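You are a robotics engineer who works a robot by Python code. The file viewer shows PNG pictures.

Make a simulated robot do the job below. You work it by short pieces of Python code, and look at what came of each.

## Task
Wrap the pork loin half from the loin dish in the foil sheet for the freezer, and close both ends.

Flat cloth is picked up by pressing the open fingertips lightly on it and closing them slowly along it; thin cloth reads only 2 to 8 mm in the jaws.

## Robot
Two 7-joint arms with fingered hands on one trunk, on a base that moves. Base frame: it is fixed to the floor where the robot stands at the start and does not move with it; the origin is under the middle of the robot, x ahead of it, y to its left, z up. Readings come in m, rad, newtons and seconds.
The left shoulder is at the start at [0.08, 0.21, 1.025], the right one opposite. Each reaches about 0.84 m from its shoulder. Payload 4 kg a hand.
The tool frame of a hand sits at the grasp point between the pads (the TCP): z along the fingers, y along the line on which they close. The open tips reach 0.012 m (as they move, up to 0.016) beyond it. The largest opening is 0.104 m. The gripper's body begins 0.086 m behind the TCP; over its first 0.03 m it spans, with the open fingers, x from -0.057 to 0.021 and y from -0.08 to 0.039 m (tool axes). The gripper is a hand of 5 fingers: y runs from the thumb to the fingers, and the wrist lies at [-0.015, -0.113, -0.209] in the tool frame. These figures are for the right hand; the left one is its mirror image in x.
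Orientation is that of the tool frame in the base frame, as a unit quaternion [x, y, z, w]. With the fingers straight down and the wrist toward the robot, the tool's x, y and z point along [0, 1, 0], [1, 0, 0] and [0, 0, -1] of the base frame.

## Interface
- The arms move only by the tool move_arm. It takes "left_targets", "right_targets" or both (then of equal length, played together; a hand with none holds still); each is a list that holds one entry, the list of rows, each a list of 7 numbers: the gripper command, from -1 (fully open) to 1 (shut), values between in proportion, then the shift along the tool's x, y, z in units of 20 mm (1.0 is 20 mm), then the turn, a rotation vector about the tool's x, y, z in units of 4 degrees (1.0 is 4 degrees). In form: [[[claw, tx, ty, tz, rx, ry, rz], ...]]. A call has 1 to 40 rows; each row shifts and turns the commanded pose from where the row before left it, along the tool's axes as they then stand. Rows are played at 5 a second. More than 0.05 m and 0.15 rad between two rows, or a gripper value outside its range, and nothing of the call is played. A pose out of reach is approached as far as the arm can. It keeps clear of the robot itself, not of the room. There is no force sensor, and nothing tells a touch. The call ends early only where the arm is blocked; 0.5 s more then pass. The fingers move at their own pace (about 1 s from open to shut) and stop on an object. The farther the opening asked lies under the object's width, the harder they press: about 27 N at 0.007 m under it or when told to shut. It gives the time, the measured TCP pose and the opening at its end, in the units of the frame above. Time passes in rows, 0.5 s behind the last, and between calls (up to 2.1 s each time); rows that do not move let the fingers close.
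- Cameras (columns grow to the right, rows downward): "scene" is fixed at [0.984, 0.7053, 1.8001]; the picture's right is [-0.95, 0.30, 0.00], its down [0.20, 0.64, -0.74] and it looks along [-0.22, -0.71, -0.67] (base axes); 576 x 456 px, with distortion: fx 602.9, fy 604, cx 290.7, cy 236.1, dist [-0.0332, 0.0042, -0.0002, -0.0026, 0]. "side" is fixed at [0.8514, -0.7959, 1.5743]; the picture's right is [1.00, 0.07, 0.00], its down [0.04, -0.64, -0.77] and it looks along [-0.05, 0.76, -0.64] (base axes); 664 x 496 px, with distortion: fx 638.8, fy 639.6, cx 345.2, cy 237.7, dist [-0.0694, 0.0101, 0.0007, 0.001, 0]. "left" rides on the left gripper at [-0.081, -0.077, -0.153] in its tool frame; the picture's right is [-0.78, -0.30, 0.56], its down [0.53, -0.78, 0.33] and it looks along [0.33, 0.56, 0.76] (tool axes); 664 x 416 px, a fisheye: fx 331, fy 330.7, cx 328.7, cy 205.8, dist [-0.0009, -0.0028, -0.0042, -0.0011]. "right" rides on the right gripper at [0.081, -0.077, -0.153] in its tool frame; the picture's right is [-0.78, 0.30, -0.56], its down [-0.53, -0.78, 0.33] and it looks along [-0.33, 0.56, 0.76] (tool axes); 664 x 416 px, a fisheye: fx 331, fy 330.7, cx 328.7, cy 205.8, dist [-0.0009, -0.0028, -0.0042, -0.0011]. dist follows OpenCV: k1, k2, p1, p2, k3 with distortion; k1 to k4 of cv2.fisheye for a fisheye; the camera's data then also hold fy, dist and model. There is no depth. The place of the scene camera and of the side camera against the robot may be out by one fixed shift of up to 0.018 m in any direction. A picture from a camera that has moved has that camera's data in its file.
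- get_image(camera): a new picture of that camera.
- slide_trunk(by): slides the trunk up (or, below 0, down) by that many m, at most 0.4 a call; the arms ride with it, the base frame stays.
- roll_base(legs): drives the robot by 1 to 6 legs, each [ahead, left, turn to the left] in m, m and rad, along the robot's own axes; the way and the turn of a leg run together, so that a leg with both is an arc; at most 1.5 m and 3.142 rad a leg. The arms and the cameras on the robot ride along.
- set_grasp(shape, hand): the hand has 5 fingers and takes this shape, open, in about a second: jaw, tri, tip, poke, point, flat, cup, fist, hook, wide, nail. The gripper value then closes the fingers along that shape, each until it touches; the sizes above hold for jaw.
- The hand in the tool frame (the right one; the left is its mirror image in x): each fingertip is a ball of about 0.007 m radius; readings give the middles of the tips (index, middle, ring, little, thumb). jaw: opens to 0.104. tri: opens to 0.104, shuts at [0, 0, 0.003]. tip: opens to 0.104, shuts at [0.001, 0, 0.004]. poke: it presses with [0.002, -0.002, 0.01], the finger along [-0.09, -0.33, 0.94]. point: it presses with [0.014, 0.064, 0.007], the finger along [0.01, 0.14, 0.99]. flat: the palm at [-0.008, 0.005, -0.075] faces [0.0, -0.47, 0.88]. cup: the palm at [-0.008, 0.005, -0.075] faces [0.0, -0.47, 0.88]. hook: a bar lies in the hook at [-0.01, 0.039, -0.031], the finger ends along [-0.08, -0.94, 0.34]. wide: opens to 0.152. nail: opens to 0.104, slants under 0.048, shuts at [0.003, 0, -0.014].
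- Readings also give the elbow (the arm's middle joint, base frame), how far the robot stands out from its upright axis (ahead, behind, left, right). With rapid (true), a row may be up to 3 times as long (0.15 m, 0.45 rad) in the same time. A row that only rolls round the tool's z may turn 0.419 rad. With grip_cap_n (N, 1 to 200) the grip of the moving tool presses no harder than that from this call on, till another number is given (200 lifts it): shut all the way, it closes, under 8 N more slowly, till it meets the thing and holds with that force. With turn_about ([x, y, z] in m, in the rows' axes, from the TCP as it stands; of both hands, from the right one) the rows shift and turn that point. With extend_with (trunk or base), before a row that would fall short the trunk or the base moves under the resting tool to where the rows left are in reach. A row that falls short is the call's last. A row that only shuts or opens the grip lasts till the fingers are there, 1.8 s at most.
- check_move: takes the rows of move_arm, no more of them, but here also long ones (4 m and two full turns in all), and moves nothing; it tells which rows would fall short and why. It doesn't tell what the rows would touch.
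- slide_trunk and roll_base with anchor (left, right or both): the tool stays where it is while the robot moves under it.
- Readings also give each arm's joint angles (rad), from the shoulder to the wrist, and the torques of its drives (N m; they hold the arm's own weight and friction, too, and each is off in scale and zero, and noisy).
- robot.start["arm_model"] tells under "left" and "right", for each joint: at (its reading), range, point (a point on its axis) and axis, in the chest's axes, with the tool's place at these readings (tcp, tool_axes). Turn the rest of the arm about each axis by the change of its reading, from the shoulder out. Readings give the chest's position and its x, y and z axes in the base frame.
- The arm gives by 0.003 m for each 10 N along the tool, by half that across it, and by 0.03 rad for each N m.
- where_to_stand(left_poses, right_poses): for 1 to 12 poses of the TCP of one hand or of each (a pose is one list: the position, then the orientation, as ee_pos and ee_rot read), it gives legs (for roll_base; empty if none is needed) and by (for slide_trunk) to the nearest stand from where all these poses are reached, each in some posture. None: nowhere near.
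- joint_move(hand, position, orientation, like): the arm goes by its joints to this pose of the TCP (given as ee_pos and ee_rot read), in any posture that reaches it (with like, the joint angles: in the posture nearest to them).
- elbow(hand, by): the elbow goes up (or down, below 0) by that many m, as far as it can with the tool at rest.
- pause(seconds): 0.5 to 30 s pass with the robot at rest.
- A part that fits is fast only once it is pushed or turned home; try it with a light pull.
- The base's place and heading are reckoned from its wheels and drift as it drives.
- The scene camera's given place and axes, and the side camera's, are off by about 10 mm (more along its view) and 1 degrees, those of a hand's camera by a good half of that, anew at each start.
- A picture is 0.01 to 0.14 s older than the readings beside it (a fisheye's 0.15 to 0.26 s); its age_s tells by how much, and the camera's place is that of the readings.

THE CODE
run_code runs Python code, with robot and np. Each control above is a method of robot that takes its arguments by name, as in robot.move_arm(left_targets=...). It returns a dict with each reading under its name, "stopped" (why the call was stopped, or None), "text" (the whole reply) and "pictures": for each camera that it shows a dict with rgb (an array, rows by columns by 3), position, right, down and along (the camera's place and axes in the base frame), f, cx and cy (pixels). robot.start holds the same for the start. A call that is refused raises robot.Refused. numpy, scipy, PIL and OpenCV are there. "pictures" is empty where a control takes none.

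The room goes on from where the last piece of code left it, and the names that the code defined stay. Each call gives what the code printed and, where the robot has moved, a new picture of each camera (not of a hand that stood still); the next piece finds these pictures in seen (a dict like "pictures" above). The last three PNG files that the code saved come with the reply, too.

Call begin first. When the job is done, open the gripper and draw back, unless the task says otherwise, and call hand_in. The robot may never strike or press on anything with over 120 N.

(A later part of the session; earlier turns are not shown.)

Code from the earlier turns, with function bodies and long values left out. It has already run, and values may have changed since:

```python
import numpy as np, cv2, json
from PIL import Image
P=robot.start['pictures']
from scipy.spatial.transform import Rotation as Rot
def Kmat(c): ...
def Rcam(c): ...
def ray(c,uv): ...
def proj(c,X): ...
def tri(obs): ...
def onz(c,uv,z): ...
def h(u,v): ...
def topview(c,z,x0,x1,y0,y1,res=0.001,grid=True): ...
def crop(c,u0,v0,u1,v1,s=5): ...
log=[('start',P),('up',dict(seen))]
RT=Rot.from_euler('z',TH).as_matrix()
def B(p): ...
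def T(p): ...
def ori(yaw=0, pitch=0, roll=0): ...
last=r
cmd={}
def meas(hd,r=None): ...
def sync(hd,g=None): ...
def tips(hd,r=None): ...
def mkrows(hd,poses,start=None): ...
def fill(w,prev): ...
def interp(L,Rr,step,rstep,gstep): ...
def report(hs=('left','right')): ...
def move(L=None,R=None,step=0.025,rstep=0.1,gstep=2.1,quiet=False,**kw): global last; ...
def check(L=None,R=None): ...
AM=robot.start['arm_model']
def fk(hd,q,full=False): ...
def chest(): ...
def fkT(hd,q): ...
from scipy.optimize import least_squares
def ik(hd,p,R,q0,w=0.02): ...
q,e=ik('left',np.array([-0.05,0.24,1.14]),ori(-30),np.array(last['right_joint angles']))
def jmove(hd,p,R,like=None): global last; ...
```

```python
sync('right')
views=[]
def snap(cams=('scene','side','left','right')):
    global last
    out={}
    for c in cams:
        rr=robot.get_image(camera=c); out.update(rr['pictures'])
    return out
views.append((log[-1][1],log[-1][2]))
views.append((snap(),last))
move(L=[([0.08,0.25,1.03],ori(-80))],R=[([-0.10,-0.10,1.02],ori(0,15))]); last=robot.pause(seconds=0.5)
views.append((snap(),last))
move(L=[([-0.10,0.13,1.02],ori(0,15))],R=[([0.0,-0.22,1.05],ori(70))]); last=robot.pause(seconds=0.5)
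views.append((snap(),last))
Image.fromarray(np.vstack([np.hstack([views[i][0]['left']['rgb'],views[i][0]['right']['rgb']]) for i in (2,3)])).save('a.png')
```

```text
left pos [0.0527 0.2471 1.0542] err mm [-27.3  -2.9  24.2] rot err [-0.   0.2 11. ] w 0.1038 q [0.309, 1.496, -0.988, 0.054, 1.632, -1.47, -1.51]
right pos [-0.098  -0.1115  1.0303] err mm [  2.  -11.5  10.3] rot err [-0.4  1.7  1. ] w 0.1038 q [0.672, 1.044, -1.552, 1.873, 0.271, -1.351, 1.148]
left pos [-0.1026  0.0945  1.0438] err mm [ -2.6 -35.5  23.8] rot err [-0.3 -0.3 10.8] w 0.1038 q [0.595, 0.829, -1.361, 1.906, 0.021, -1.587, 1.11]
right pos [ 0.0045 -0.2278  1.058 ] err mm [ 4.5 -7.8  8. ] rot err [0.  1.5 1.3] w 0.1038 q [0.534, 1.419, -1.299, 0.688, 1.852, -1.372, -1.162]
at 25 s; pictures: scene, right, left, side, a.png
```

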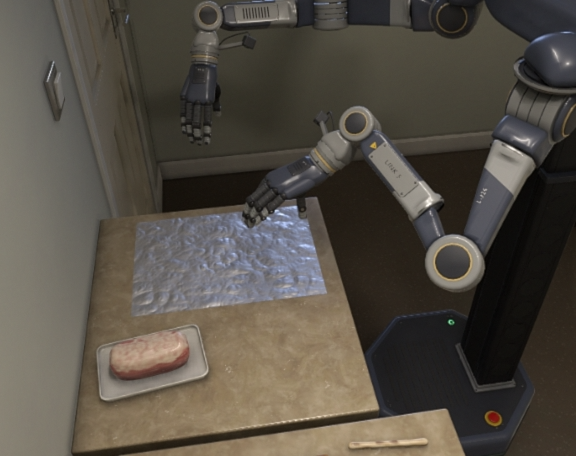

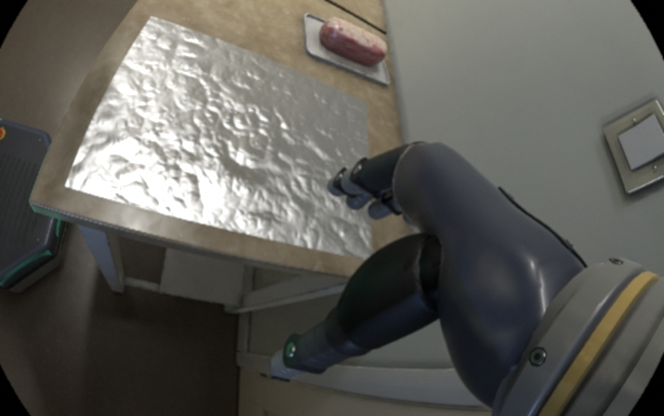

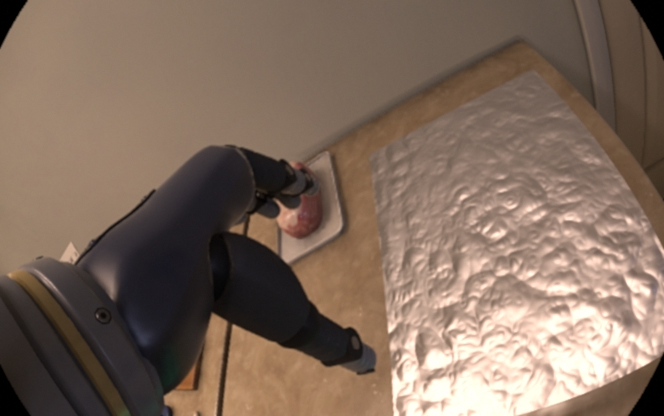

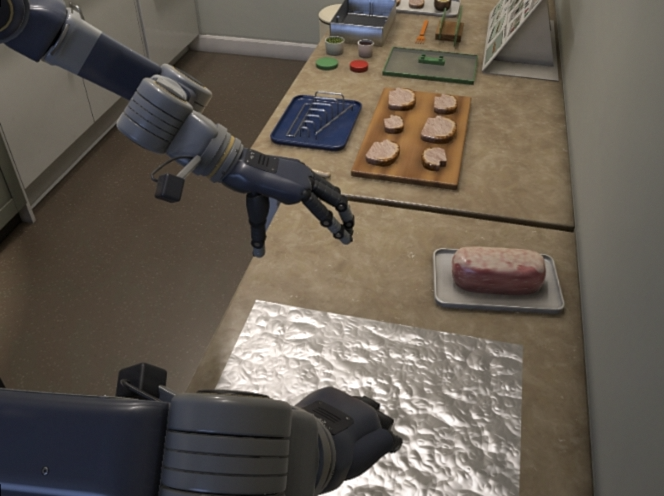

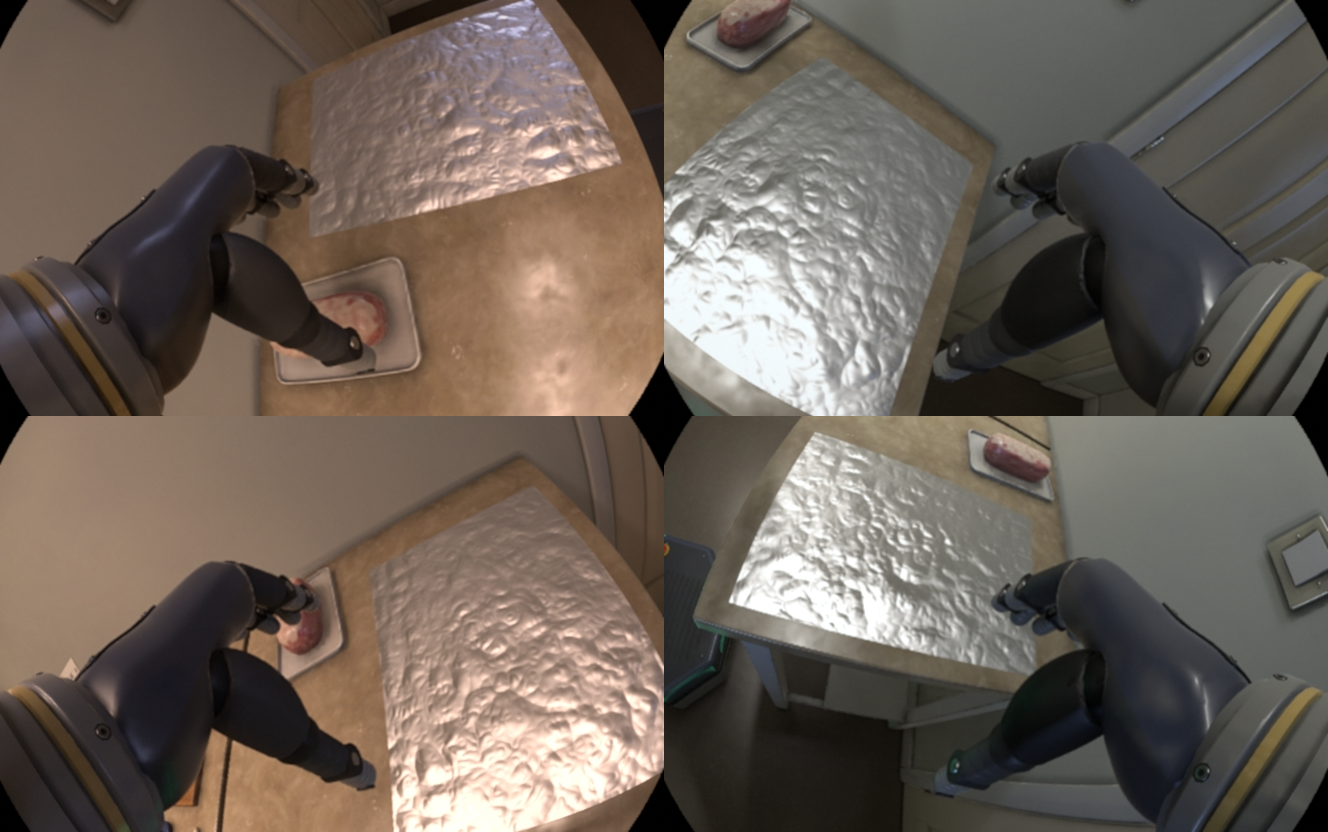

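```python
sync('left');sync('right')
X,e=tri([(seen['scene'],(492,418)),(log[-2][1]['side'],(77,441))]);print('estop',T(X),e)
for uv in [(367,355),(397,316),(458,311),(533,390)]: print(T(onz(seen['scene'],uv,X[2]-0.02)))
print('base centre',T([0.2094,-0.1989,0]))
# zoom on foil corners in all views
FC={'NL':[-0.2,0.15],'FL':[0.2,0.15],'FR':[0.2,-0.15],'NR':[-0.2,-0.15]}
cams=[('scene',P['scene']),('side',P['side'])]
for i,(v,rr) in enumerate(views):
    for k in ('left','right'):
        if i==1 and k=='right': continue
        cams.append((k,v[k]))
cams.append(('left',log[2][1]['left']));cams.append(('right',log[2][1]['right']))
tiles=[];cen={}
for ci,(k,c) in enumerate(cams):
    col=[]
    for n,p in FC.items():
        uv=proj(c,B([p[0],p[1],0.856]))[0]; u,v=int(round(uv[0])),int(round(uv[1]))
        im=cv2.copyMakeBorder(c['rgb'],400,400,400,400,cv2.BORDER_CONSTANT)
        t=im[v+400-18:v+400+18,u+400-18:u+400+18]
        if t.shape[:2]!=(36,36): t=np.zeros((36,36,3),np.uint8)
        t=cv2.resize(t,None,fx=4,fy=4,interpolation=cv2.INTER_CUBIC); t[0]=255;t[:,0]=255
        cen[ci,n]=(u-18,v-18); col.append(t)
    tiles.append(np.vstack(col))
Image.fromarray(np.hstack(tiles)).save('a.png'); print(len(cams))
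```

```text
estop [-0.7146  0.1587  0.2501] [0.0069, 0.0069]
[-0.423  -0.1336  0.2301]
[-0.5637 -0.2761  0.2301]
[-0.7777 -0.265   0.2301]
[-0.8939  0.0746  0.2301]
base centre [-0.6329 -0.0188  0.    ]
11
at 25 s; pictures: a.png
```

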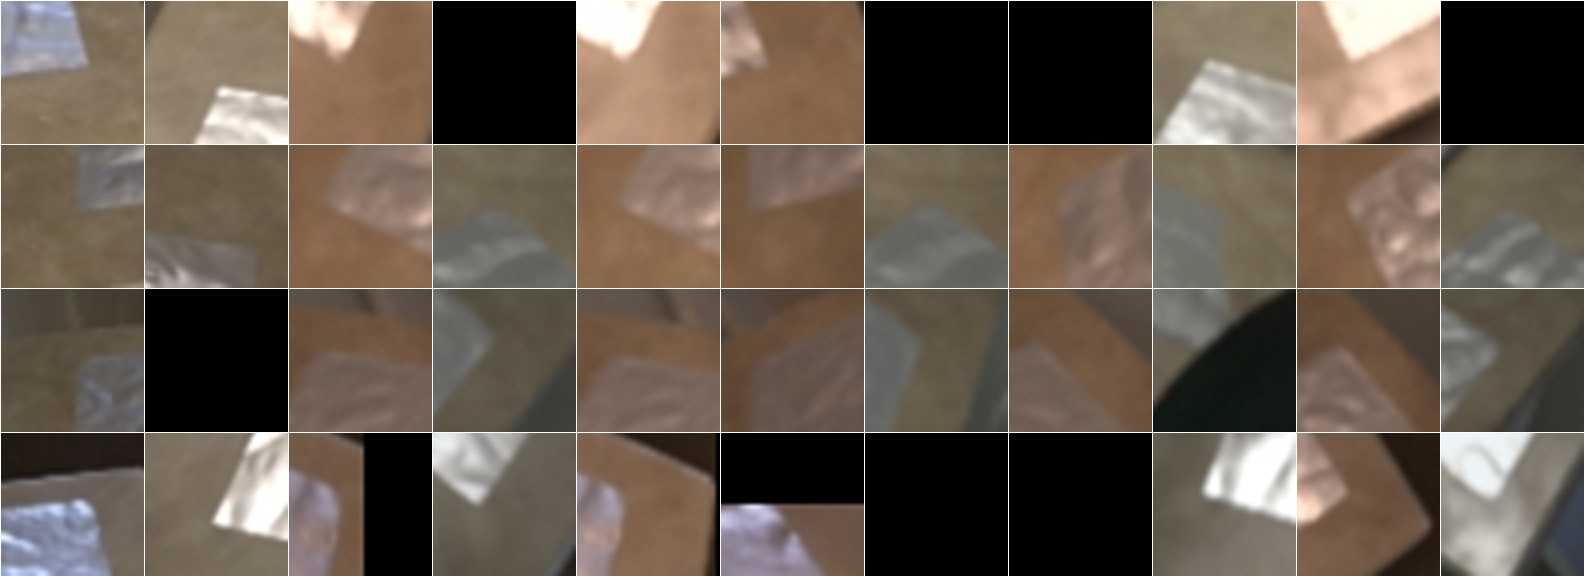

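```python
picks={0:dict(NL=(88,66),FL=(77,210),FR=(77,357),NR=(93,499)),1:dict(NL=(218,87),FL=(255,245),NR=(212,524)),
2:dict(NL=(341,59),FL=(324,202),FR=(314,350),NR=(338,485)),3:dict(FL=(497,205),FR=(491,337),NR=(479,505)),
4:dict(NL=(630,61),FL=(618,201),FR=(607,356),NR=(622,487)),5:dict(NL=(768,66),FL=(750,210),FR=(750,362)),
6:dict(FL=(932,205),FR=(920,341)),7:dict(FL=(1056,200),FR=(1033,343)),8:dict(NL=(1207,60),FL=(1224,207),NR=(1202,494)),
9:dict(NL=(1354,61),FL=(1347,199),FR=(1340,346),NR=(1347,493)),10:dict(FL=(1509,206),FR=(1500,347),NR=(1496,499))}
names=list(FC)
OBS=[]
for ci,d in picks.items():
    for n,(x,y) in d.items():
        u0,v0=cen[ci,n]; OBS.append((ci,names.index(n),(u0+(x-144*ci+.5)/4-.5,v0+(y-144*names.index(n)+.5)/4-.5)))
CN=['scene','side','left','right']
def corr(c,x):
    c=dict(c);R=Rcam(c);c['position']=np.array(c['position'])+R@x[:3];R=R@Rot.from_rotvec(x[3:]).as_matrix()
    c['right'],c['down'],c['along']=R.T;return c
KN=[]
def res(x):
    out=[]
    for ci,pi,uv in OBS:
        k,c=cams[ci];j=CN.index(k)
        out+=list(proj(corr(c,x[6*j:6*j+6]),B([x[24+2*pi],x[25+2*pi],x[32]]))[0]-uv)
    for k,c,X,uv in KN:
        j=CN.index(k); out+=list(proj(corr(c,x[6*j:6*j+6]),B(X))[0]-uv)
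    for j in range(4):
        s=(0.015,0.017) if j<2 else (0.005,0.01)
        out+=list(0.6*x[6*j:6*j+3]/s[0])+list(0.6*x[6*j+3:6*j+6]/s[1])
    return np.array(out)
x0=np.r_[np.zeros(24),np.array(list(FC.values())).ravel(),0.856]
s=least_squares(res,x0);xs=s.x
print(xs[:24].reshape(4,6),xs[24:32].reshape(4,2),xs[32],np.sqrt(np.mean(s.fun[:2*len(OBS)]**2)))
CAL={k:xs[6*j:6*j+6] for j,k in enumerate(CN)}
tiles=[];cen2=[]
for v,rr in views:
    col=[]
    for k in ('scene','side'):
        for hd in ('left','right'):
            c=v[k]; X=tips(hd,rr); uvs=proj(corr(c,CAL[k]),np.array([B(x) for x in X])); u,v_=np.round(uvs[4]).astype(int)
            im=cv2.copyMakeBorder(c['rgb'],400,400,400,400,cv2.BORDER_CONSTANT)
            t=cv2.resize(im[v_+400-20:v_+400+20,u+400-20:u+400+20],None,fx=6,fy=6,interpolation=cv2.INTER_CUBIC)
            cv2.circle(t,tuple(int(a) for a in (uvs[4]-[u-20,v_-20]+.5)*6),2,(255,0,0),-1)
            col.append(t); cen2.append((k,c,X[4],u-20,v_-20))
    tiles.append(np.vstack(col))
Image.fromarray(np.hstack(tiles)).save('a.png')
```

```text
[[-0.0038 -0.0018  0.0055 -0.0046 -0.0036  0.0064]
 [-0.0014  0.0037  0.016   0.0083 -0.0019 -0.0021]
 [ 0.0051 -0.0035 -0.0014 -0.0081  0.0096  0.0168]
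 [ 0.0049 -0.0007  0.0047 -0.0093  0.0012  0.0045]] [[-0.1997  0.1504]
 [ 0.2061  0.1473]
 [ 0.2041 -0.1471]
 [-0.2005 -0.1481]] 0.8572505818547891 0.4559130077251331
at 25 s; pictures: a.png
```

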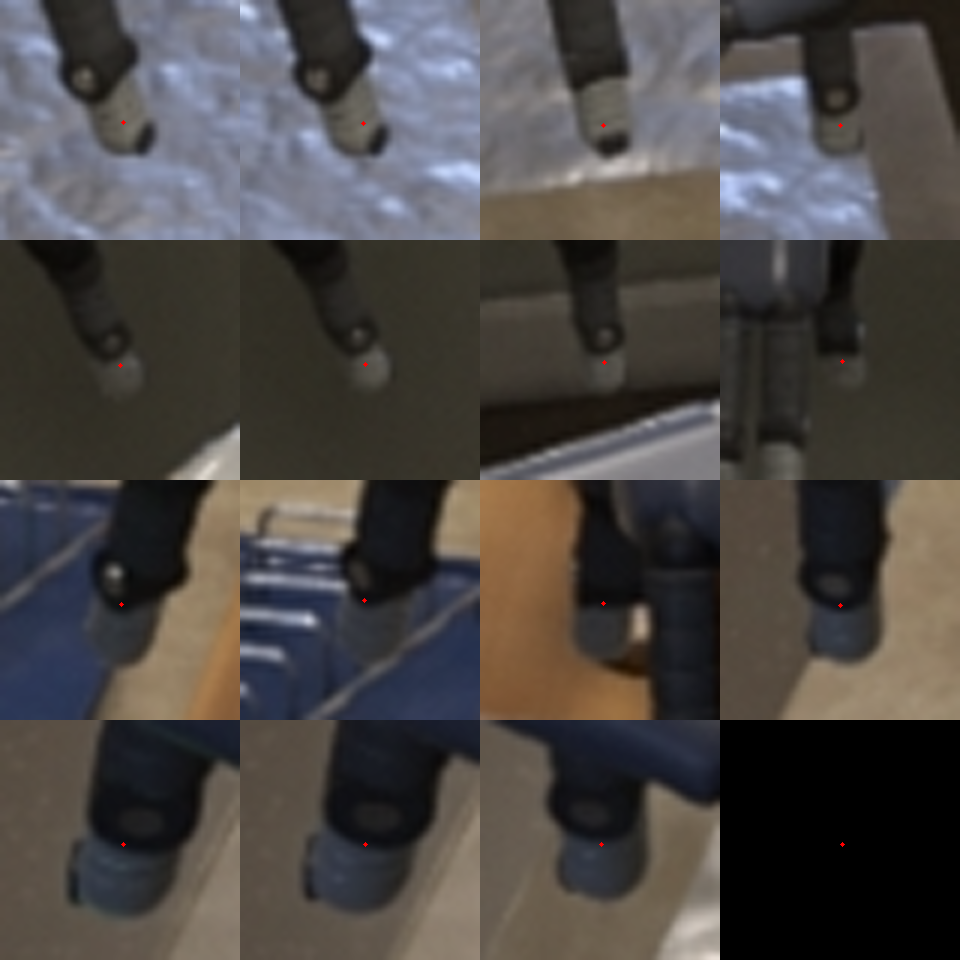

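```python
tp=[[(126,128),(120,377),(120,636),(126,872)],[(366,128),(367,372),(374,634),(362,870)],[(604,128),(604,372),(602,630),(604,862)],[(839,128),(844,371),(843,632),None]]
KN=[]
for i in range(4):
    for j in range(4):
        if tp[i][j] is None: continue
        k,c,X,u0,v0=cen2[4*i+j]; x,y=tp[i][j]
        KN.append((k,c,X,np.array([u0+(x-240*i+.5)/6-.5,v0+(y-240*j+.5)/6-.5])))
s=least_squares(res,xs);xs=s.x
print(xs[:24].reshape(4,6),xs[24:32].reshape(4,2),xs[32],np.sqrt(np.mean(s.fun[:2*len(OBS)+2*len(KN)]**2)))
CAL={k:xs[6*j:6*j+6] for j,k in enumerate(CN)}
def cam(k,pics=None):
    # calibrated camera, in the table frame
    c=corr((pics or seen)[k],CAL[k]); c['position']=T(c['position'])
    for a in ('right','down','along'): c[a]=RT.T@c[a]
    return c
# loin silhouette fit (superellipsoid)
def loinpts(x,n=40):
    cx,cy,cz,a,b,c,yaw,e1,e2=x
    th,ph=np.meshgrid(np.linspace(-np.pi/2,np.pi/2,n),np.linspace(0,2*np.pi,2*n))
    sp=lambda v,e:np.sign(v)*np.abs(v)**e
    X=np.stack([a*sp(np.sin(th),e1),b*sp(np.cos(th),e1)*sp(np.cos(ph),e2),c*sp(np.cos(th),e1)*sp(np.sin(ph),e2)],-1).reshape(-1,3)
    return X@Rot.from_euler('z',yaw).as_matrix().T+[cx,cy,cz]
def overlay(c,X,s=5,m=20):
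    uv=proj(c,X); u0,v0=np.maximum(uv.min(0).astype(int)-m,0);u1,v1=uv.max(0).astype(int)+m
    im=crop(c,u0,v0,u1,v1,s); hl=cv2.convexHull(((uv-[u0,v0]+.5)*s).astype(np.int32)); cv2.polylines(im,[hl],True,(0,255,0),1); return im
def mosaic(ims,name='a.png',cols=2):
    H=max(i.shape[0] for i in ims);W=max(i.shape[1] for i in ims)
    ims=[cv2.copyMakeBorder(i,0,H-i.shape[0],0,W-i.shape[1],cv2.BORDER_CONSTANT) for i in ims]
    while len(ims)%cols: ims.append(np.zeros_like(ims[0]))
    Image.fromarray(np.vstack([np.hstack(ims[i:i+cols]) for i in range(0,len(ims),cols)])).save(name)
lc=[cam('scene',P),cam('side',P),cam('left',views[0][0]),cam('right',views[3][0]),cam('right',views[2][0]),cam('left',log[2][1])]
l0=T([1.04,-0.033,0.89]);xl=np.r_[l0,0.072,0.037,0.03,0.15,0.4,0.6]
print(l0)
mosaic([overlay(c,loinpts(xl)) for c in lc],cols=3)
```

```text
[[-0.0051  0.0015  0.0022  0.0001 -0.0026  0.0061]
 [ 0.0049 -0.0041  0.0084  0.0059 -0.0091 -0.0043]
 [ 0.0021 -0.0045 -0.0059 -0.0083  0.0093  0.0153]
 [ 0.0076 -0.0018  0.0006 -0.0075  0.0016  0.0035]] [[-0.2003  0.1506]
 [ 0.2062  0.1483]
 [ 0.2044 -0.147 ]
 [-0.2006 -0.1485]] 0.8619934256887378 0.48842839780220393
[0.1635 0.2695 0.89  ]
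at 25 s; pictures: none, as the robot has not moved
```

View /workdir/runs/start0/a.png

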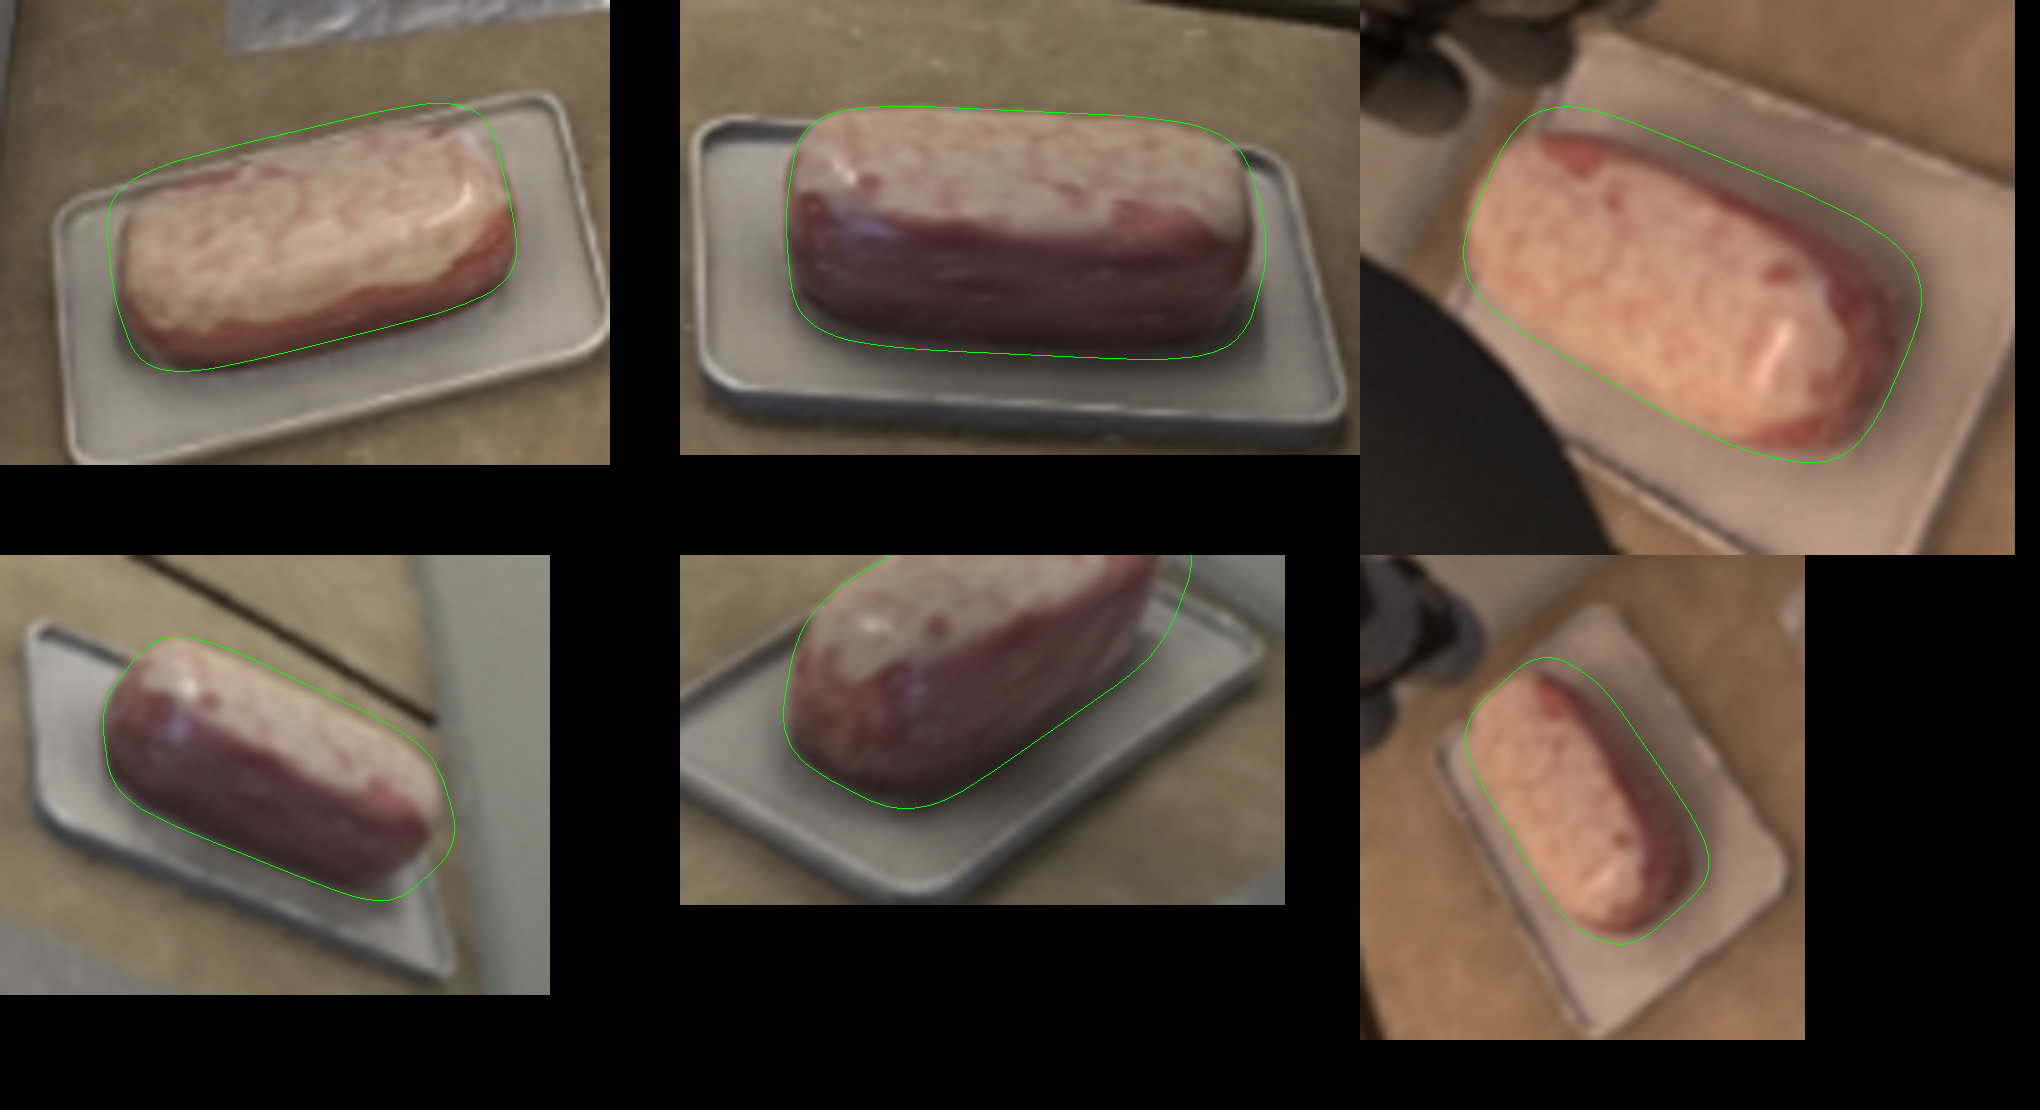

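```python
xl=np.r_[0.163,0.272,0.8925,0.0695,0.032,0.029,0.15,0.45,0.6]
mosaic([overlay(c,loinpts(xl),4) for c in lc],'loin1.png',cols=3)
KEYS=('t:','left_','right_','trunk travel','robot x','stands out','chest ','left joints allow','right joints allow')
def extra(r): return [l for l in r['text'].split('\n') if not l.startswith(KEYS)]
def move(L=None,R=None,step=0.025,rstep=0.1,gstep=2.1,quiet=False,**kw):
    global last
    out=interp(L,R,step,rstep,gstep); n=len(next(iter(out.values())))
    for i in range(0,n,40):
        a={k+'_targets':[mkrows(k,v[i:i+40])] for k,v in out.items()}
        last=robot.move_arm(**a,**kw)
        for k,v in out.items(): cmd[k]=v[i:i+40][-1]
        ex=extra(last)
        if ex: print('NOTE',ex)
        if last['stopped'] or any('short' in l or 'reach' in l for l in ex):
            print('STOPPED',last['stopped']); report(out.keys())
            for k in out: sync(k)
            return False
    if not quiet: report(out.keys())
    return True
move(L=[([-0.10,0.2,1.10],ori(-20,10))],R=[([-0.12,-0.22,1.10],ori(20,10))])
last=robot.roll_base(legs=[[0.09,0.015,0.008]]); sync('left');sync('right')
print(last['text'])
```

```text
left pos [-0.101   0.2025  1.1016] err mm [-1.   2.5  1.6] rot err [ 0.4 -0.  -0. ] w 0.1038 q [1.079, 1.047, -1.196, 1.878, 0.934, -1.244, 0.229]
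right pos [-0.1203 -0.2214  1.1018] err mm [-0.3 -1.4  1.8] rot err [-0.1  0.1 -0.3] w 0.1038 q [1.162, 1.384, -1.492, 1.955, 1.049, -0.972, 0.518]
t: 29.8
left_ee_pos: [0.8597, -0.0557, 1.1008]
left_ee_rot: [0.855, 0.512, 0.045, 0.071]
left_gripper_width: 0.1038
left_shape: jaw
left_fingertips: [[-0.0057, 0.0579, 0.0024], [0.0114, 0.0591, 0.004], [0.0279, 0.0588, -0.0009], [0.0431, 0.0572, -0.0187], [-0.0002, -0.059, 0.0018]]
left_joint angles: [1.075, 1.049, -1.194, 1.876, 0.937, -1.248, 0.23]
left_joint torques: [0.03, 7.97, 4.29, 2.17, -0.23, 0.87, 0.02]
left_elbow: [0.5469, 0.2184, 1.1472]
right_ee_pos: [0.7801, -0.4702, 1.1009]
right_ee_rot: [0.63, 0.772, 0.067, 0.055]
right_gripper_width: 0.1038
right_shape: jaw
right_fingertips: [[0.0059, 0.0579, 0.0036], [-0.0111, 0.059, 0.0047], [-0.0285, 0.0598, 0.0002], [-0.0425, 0.0569, -0.019], [0.0001, -0.0591, 0.0029]]
right_joint angles: [1.162, 1.384, -1.492, 1.957, 1.049, -0.972, 0.518]
right_joint torques: [0.92, 9.19, 6.2, 1.21, -0.51, 0.89, -0.04]
right_elbow: [0.4035, -0.7021, 1.2432]
trunk travel left (down, up): [-0.676, 0.164]
robot x, y, heading: [0.3005, -0.1964, -0.148]
stands out: [0.607, 0.27, 0.521, 0.56]
chest position: [0.3048, -0.1956, 1.3011]
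chest axes: [[0.9891, -0.1472, -0.003], [0.1472, 0.9891, -0.0001], [0.003, -0.0003, 1.0]]
at 30 s; pictures: scene, right, left, side, loin1.png
```

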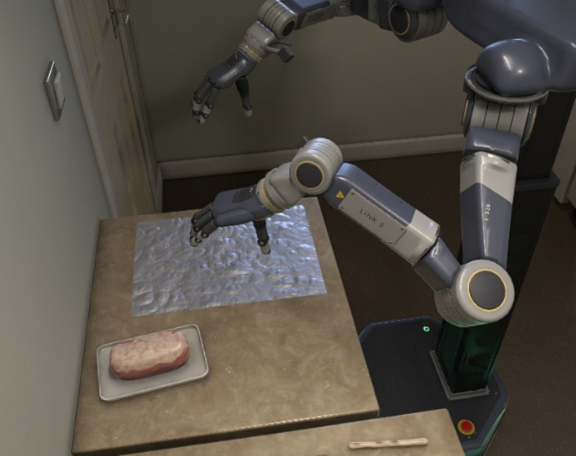

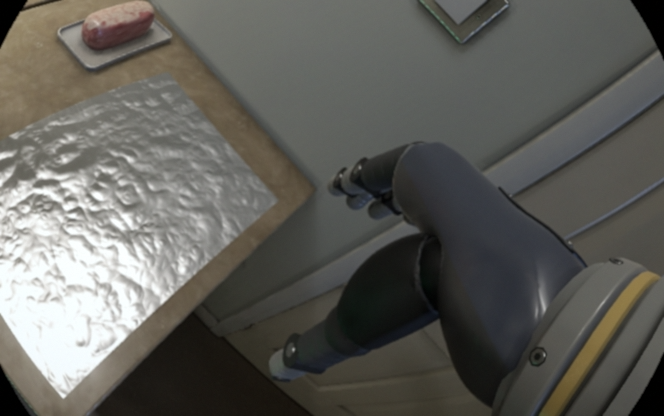

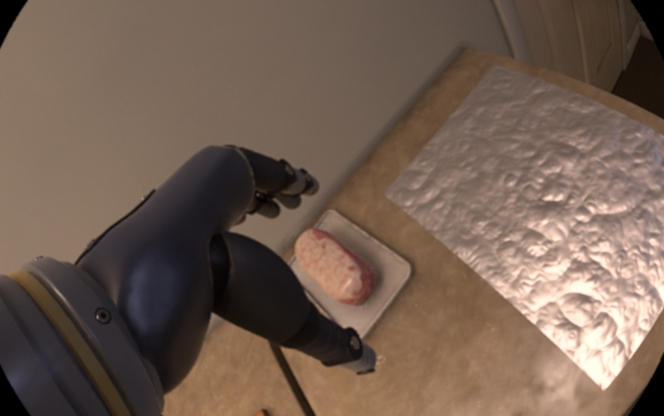

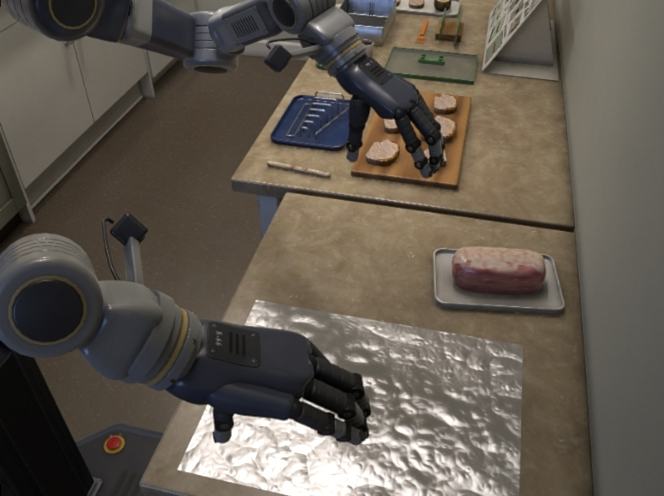

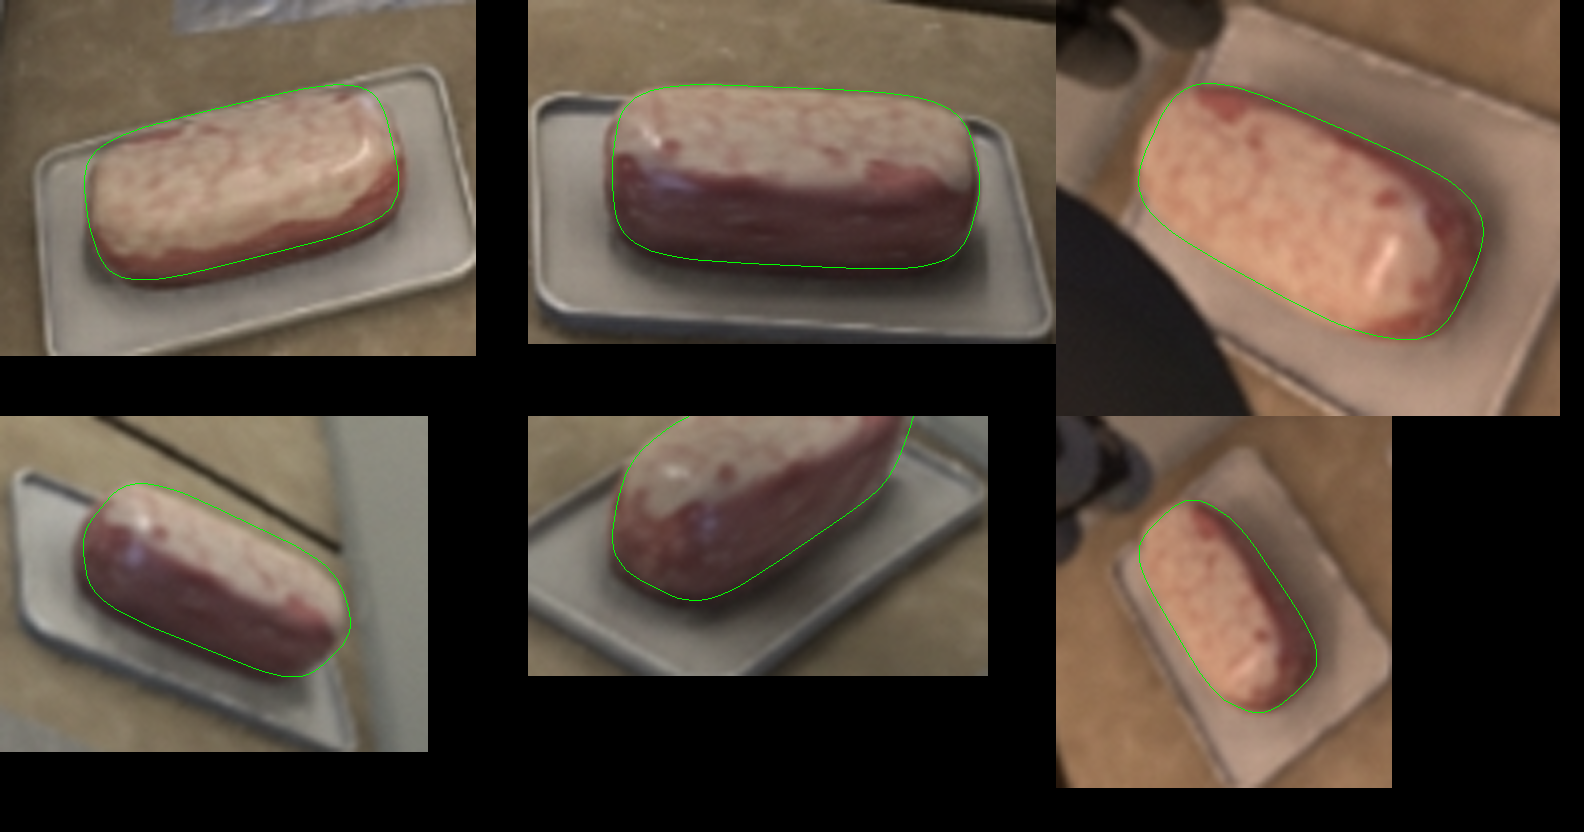

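```python
for k,uvs in (('left',{'FL':(385,194),'NL':(604,389),'FR':(496,66)}),('right',{'FL':(169,74),'FR':(277,201),'NR':(63,399)})):
    for n,uv in uvs.items(): print(k,n,onz(cam(k),uv,0.86))
JT={}
for g in [-0.6,-0.3,0,0.2,0.4,0.6,0.8,1.0]:
    move(L=[(None,None,g),(None,None,g)],R=[(None,None,g),(None,None,g)],quiet=True)
    JT[g]=(np.array(last['left_fingertips']),np.array(last['right_fingertips']))
    print(g,last['left_gripper_width'],last['right_gripper_width'],last['right_fingertips'])
```

```text
left FL [0.2081 0.1477 0.86  ]
left NL [-0.199   0.1495  0.86  ]
left FR [ 0.2004 -0.147   0.86  ]
right FL [0.2082 0.1453 0.86  ]
right FR [ 0.206 -0.148  0.86 ]
right NR [-0.2035 -0.1489  0.86  ]
-0.6 0.0841 0.0818 [[0.0064, 0.0496, 0.0038], [-0.0112, 0.0493, 0.0041], [-0.0268, 0.05, -0.0009], [-0.0425, 0.0498, -0.0154], [0.0003, -0.0501, 0.0033]]
-0.3 0.0684 0.0667 [[0.0061, 0.0401, 0.0037], [-0.0103, 0.0404, 0.004], [-0.0266, 0.0415, 0.0], [-0.042, 0.0413, -0.012], [0.0003, -0.0417, 0.0034]]
0 0.0514 0.052 [[0.0059, 0.0333, 0.0038], [-0.011, 0.0336, 0.0043], [-0.0268, 0.0336, -0.0001], [-0.0426, 0.036, -0.0131], [0.0001, -0.0336, 0.0031]]
0.2 0.0416 0.0418 [[0.0058, 0.0278, 0.0034], [-0.0111, 0.027, 0.0041], [-0.0269, 0.028, 0.0002], [-0.0429, 0.0312, -0.0132], [0.0005, -0.0274, 0.0034]]
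0.4 0.0287 0.0318 [[0.0056, 0.0219, 0.0043], [-0.0108, 0.0234, 0.0037], [-0.0278, 0.0235, 0.0001], [-0.0432, 0.0247, -0.0129], [0.0001, -0.0234, 0.003]]
0.6 0.0204 0.0203 [[0.0063, 0.0174, 0.0035], [-0.011, 0.0166, 0.0044], [-0.0275, 0.0181, 0.0], [-0.0427, 0.0201, -0.0121], [-0.0006, -0.0182, 0.0027]]
0.8 0.011 0.0105 [[0.006, 0.012, 0.003], [-0.0107, 0.012, 0.0038], [-0.0273, 0.0131, -0.0003], [-0.0436, 0.0151, -0.0123], [-0.0002, -0.0113, 0.003]]
1.0 0.0 0.0001 [[0.006, 0.0062, 0.0041], [-0.0109, 0.0034, 0.003], [-0.0271, 0.0035, 0.001], [-0.0432, 0.006, -0.0123], [-0.0004, 0.0005, 0.0015]]
at 40 s; pictures: scene, right, left, side
```

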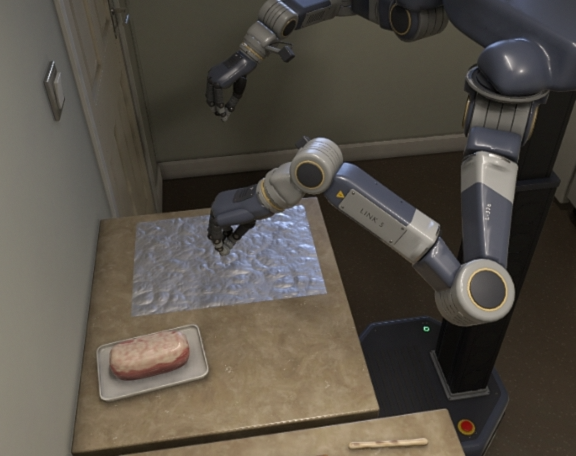

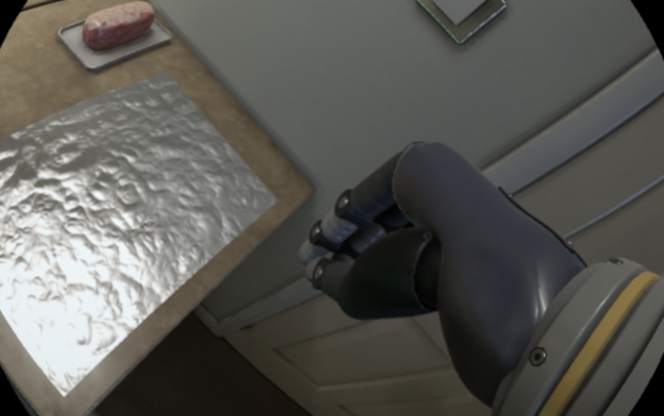

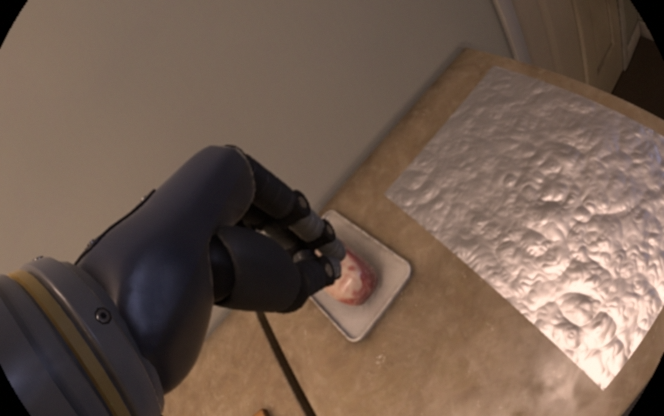

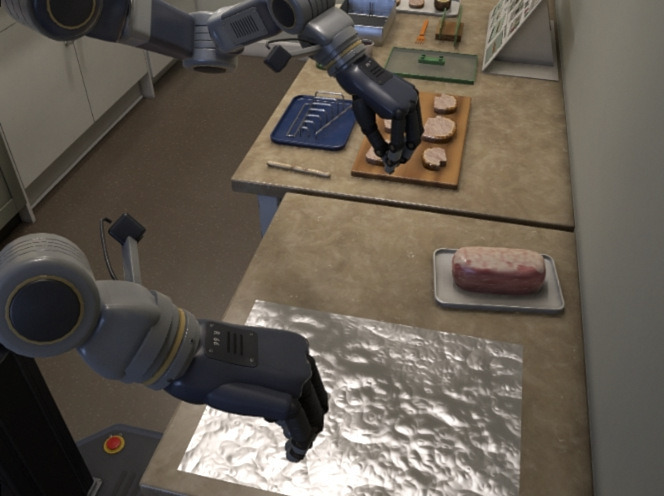

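```python
last=robot.slide_trunk(by=-0.08); sync('left');sync('right')
move(L=[([-0.08,0.26,0.95],ori(-10),0.0),([-0.08,0.26,0.89],None)],R=[([-0.08,-0.2,1.05],ori(10),0.0)])
def jac_force(hd,dtau):
    q=np.array(last[hd+'_joint angles']);p0,R0_,_=fkT(hd,q);J=np.zeros((3,7))
    for i in range(7):
        d=np.zeros(7);d[i]=1e-5;J[:,i]=(fkT(hd,q+d)[0]-p0)/1e-5
    return -np.linalg.lstsq(J.T,dtau,rcond=None)[0]
def probe(hd,dz=0.0015,n=16,lim=0.0018,d=(0,0,-1)):
    d=np.array(d,float)
    e0=meas(hd)[0]-cmd[hd][0]; tq0=None
    for i in range(n):
        w=[(cmd[hd][0]+d*dz,None)]
        move(**{'L' if hd=='left' else 'R':w},quiet=True)
        tq=np.array(last[hd+'_joint torques'])
        if tq0 is None: tq0=tq
        e=meas(hd)[0]-cmd[hd][0]-e0
        print(cmd[hd][0],'dev',np.round(e*1000,1),'tipz',np.round(tips(hd)[:,2],4),'F',np.round(jac_force(hd,tq-tq0),1))
        if -e@d>lim: break
probe('left')
```

```text
left pos [-0.0803  0.2605  0.8882] err mm [-0.3  0.5 -1.8] rot err [-0.  -0.2 -0.1] w 0.0505 q [1.407, 0.777, -1.548, 1.925, 0.667, -1.201, 0.232]
right pos [-0.0799 -0.1994  1.0501] err mm [0.1 0.6 0.1] rot err [-0.1 -0.1 -0.1] w 0.0512 q [1.101, 1.527, -1.379, 2.061, 1.161, -1.302, 0.81]
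[-0.08    0.26    0.8885] dev [0.  0.  1.1] tipz [0.8836 0.8834 0.8881 0.9002 0.8853] F [-0. -0. -0.]
[-0.08   0.26   0.887] dev [-0.4 -0.7  0.1] tipz [0.8811 0.8808 0.8855 0.8976 0.8828] F [ 0.3  0.3 -0.8]
[-0.08    0.26    0.8855] dev [ 0.7  0.7 -0.5] tipz [0.879  0.8788 0.8835 0.8956 0.8807] F [ 0.4  0.3 -0.8]
[-0.08   0.26   0.884] dev [ 0.6 -0.6  0.1] tipz [0.8781 0.8778 0.8825 0.8946 0.8798] F [-0.   0.1 -0.7]
[-0.08    0.26    0.8825] dev [ 0.5 -0.   1.7] tipz [0.8782 0.8779 0.8826 0.8947 0.8799] F [-0.8  0.7 -0.8]
[-0.08   0.26   0.881] dev [0.9 0.1 1.9] tipz [0.8769 0.8767 0.8814 0.8935 0.8786] F [-1.2  0.8 -0.7]
at 47 s; pictures: scene, right, left, side
```

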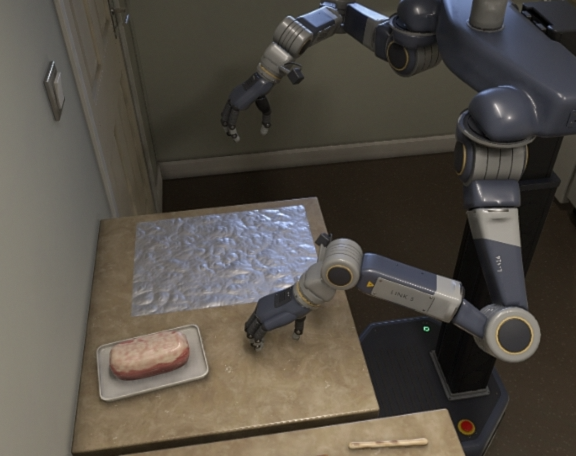

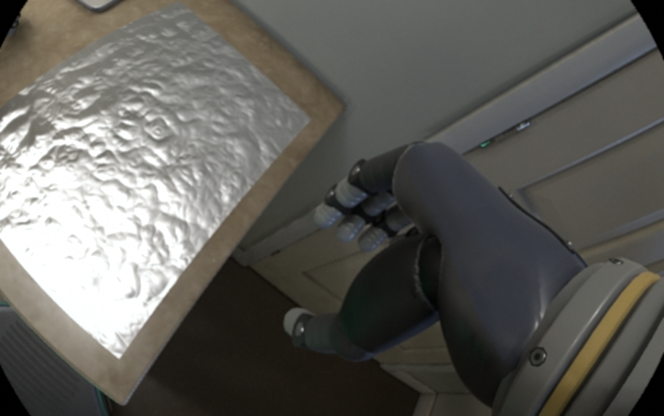

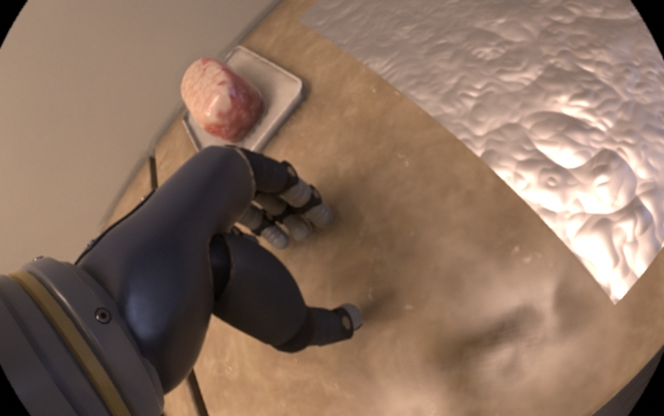

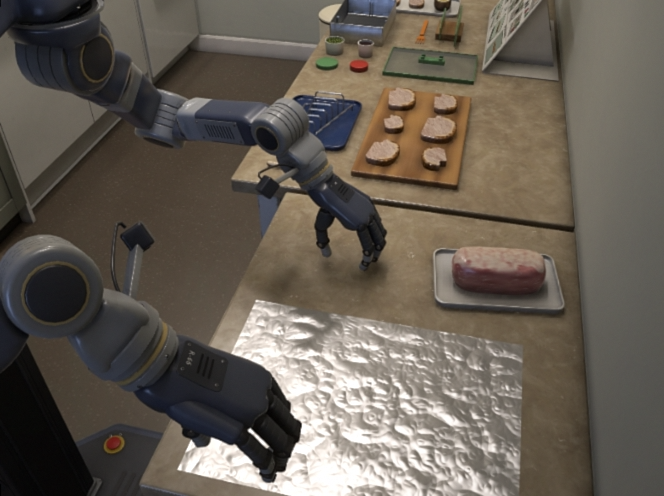

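```python
def probe(hd,dz=0.0015,n=16,lim=4,d=(0,0,-1),tq0=None):
    d=np.array(d,float)
    for i in range(n):
        w=[(cmd[hd][0]+d*dz,None)]
        move(**{'L' if hd=='left' else 'R':w},quiet=True)
        tq=np.array(last[hd+'_joint torques'])
        if tq0 is None: tq0=tq
        e=meas(hd)[0]-cmd[hd][0]; F=jac_force(hd,tq-tq0)
        print(cmd[hd][0],'dev',np.round(e*1000,1),'tipz',np.round(tips(hd)[:,2],4),'F',np.round(F,1))
        if -F@d>lim or -e@d>0.004: break
probe('left',lim=6)
```

```text
[-0.08    0.26    0.8795] dev [ 2.2  0.2 -1.2] tipz [0.8741 0.8738 0.8785 0.8906 0.8758] F [-0. -0. -0.]
[-0.08   0.26   0.878] dev [ 0.5  1.1 -0.7] tipz [0.8731 0.8729 0.8776 0.8897 0.8748] F [0.  0.4 1.1]
[-0.08    0.26    0.8765] dev [0.5 1.3 1.2] tipz [0.8735 0.8732 0.8779 0.89   0.8752] F [0.6 0.3 0.6]
[-0.08   0.26   0.875] dev [ 0.5  0.7 -1.4] tipz [0.8694 0.8691 0.8738 0.8859 0.8711] F [0.7 0.3 0.6]
[-0.08    0.26    0.8735] dev [ 1.1  0.  -0.4] tipz [0.8689 0.8686 0.8733 0.8854 0.8706] F [0.5 0.3 0.9]
[-0.08   0.26   0.872] dev [ 1.4  1.1 -0.2] tipz [0.8677 0.8674 0.8721 0.8842 0.8692] F [0.7 0.5 3.2]
[-0.08    0.26    0.8705] dev [1.9 1.2 1.1] tipz [0.8678 0.8672 0.8719 0.884  0.8687] F [-1.1 -0.3  5.1]
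[-0.08   0.26   0.869] dev [1.9 1.2 2.6] tipz [0.8679 0.8672 0.8719 0.884  0.8687] F [-0.4  0.4  6.6]
at 52 s; pictures: scene, left, side
```

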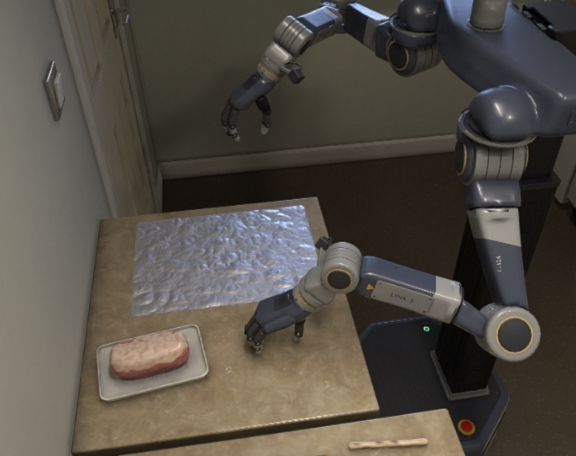

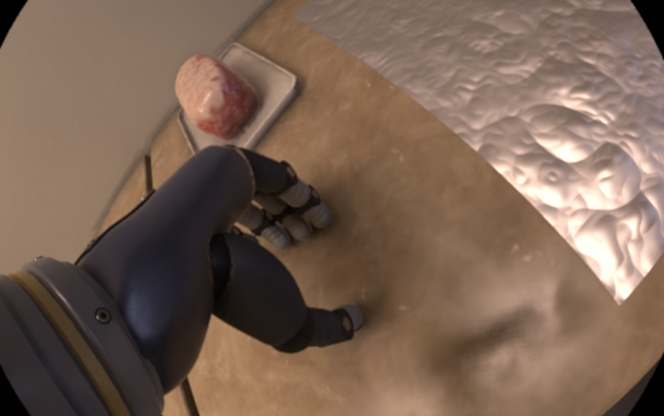

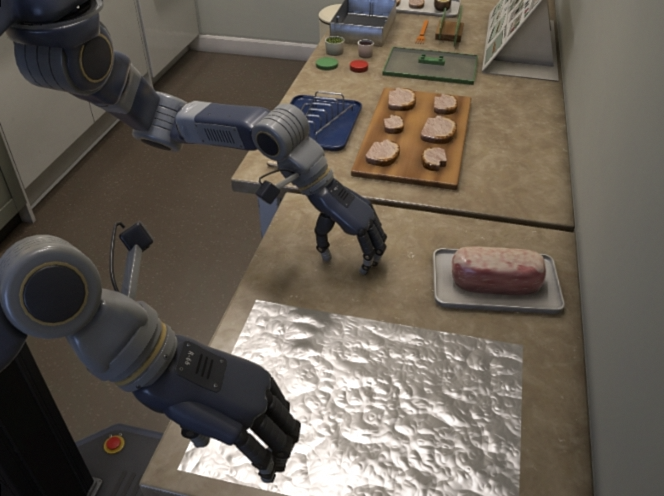

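```python
ZT=0.860
move(L=[([-0.08,0.26,1.0],None,-0.8)],R=[([-0.12,-0.26,1.05],ori(10),0.0)])
check(L=[([0.16,0.272,0.99],ori(-81.4)),([0.16,0.272,0.888],None),([0.16,0.272,0.99],None),([0.0,0.008,0.99],ori(-90)),([0.0,0.008,0.886],None)])
print(last['chest position'])
```

```text
left pos [-0.0799  0.2603  0.9996] err mm [ 0.1  0.3 -0.4] rot err [ 0.1 -0.1  0. ] w 0.0931 q [1.232, 1.002, -1.239, 2.019, 0.901, -1.466, 0.349]
right pos [-0.1207 -0.2589  1.049 ] err mm [-0.7  1.1 -1. ] rot err [-0.1 -0.1 -0.1] w 0.0515 q [1.405, 1.473, -1.353, 2.164, 1.253, -1.264, 0.597]
left hand would fall short: row 3, 4, 5, 6 (row 3: joint 4 at its end (1 is at the shoulder); short by 0.03 m and 0.157 rad; another posture of the arm reaches the last pose; with extend_with the robot looks for a place from which the rows are in reach)
left fingertips at the last pose, as now bent (base frame): [[0.826, -0.319, 0.881], [0.843, -0.321, 0.881], [0.859, -0.324, 0.885], [0.875, -0.326, 0.902], [0.848, -0.212, 0.882]]
[0.3034, -0.1955, 1.2258]
at 53 s; pictures: scene, right, left, side
```

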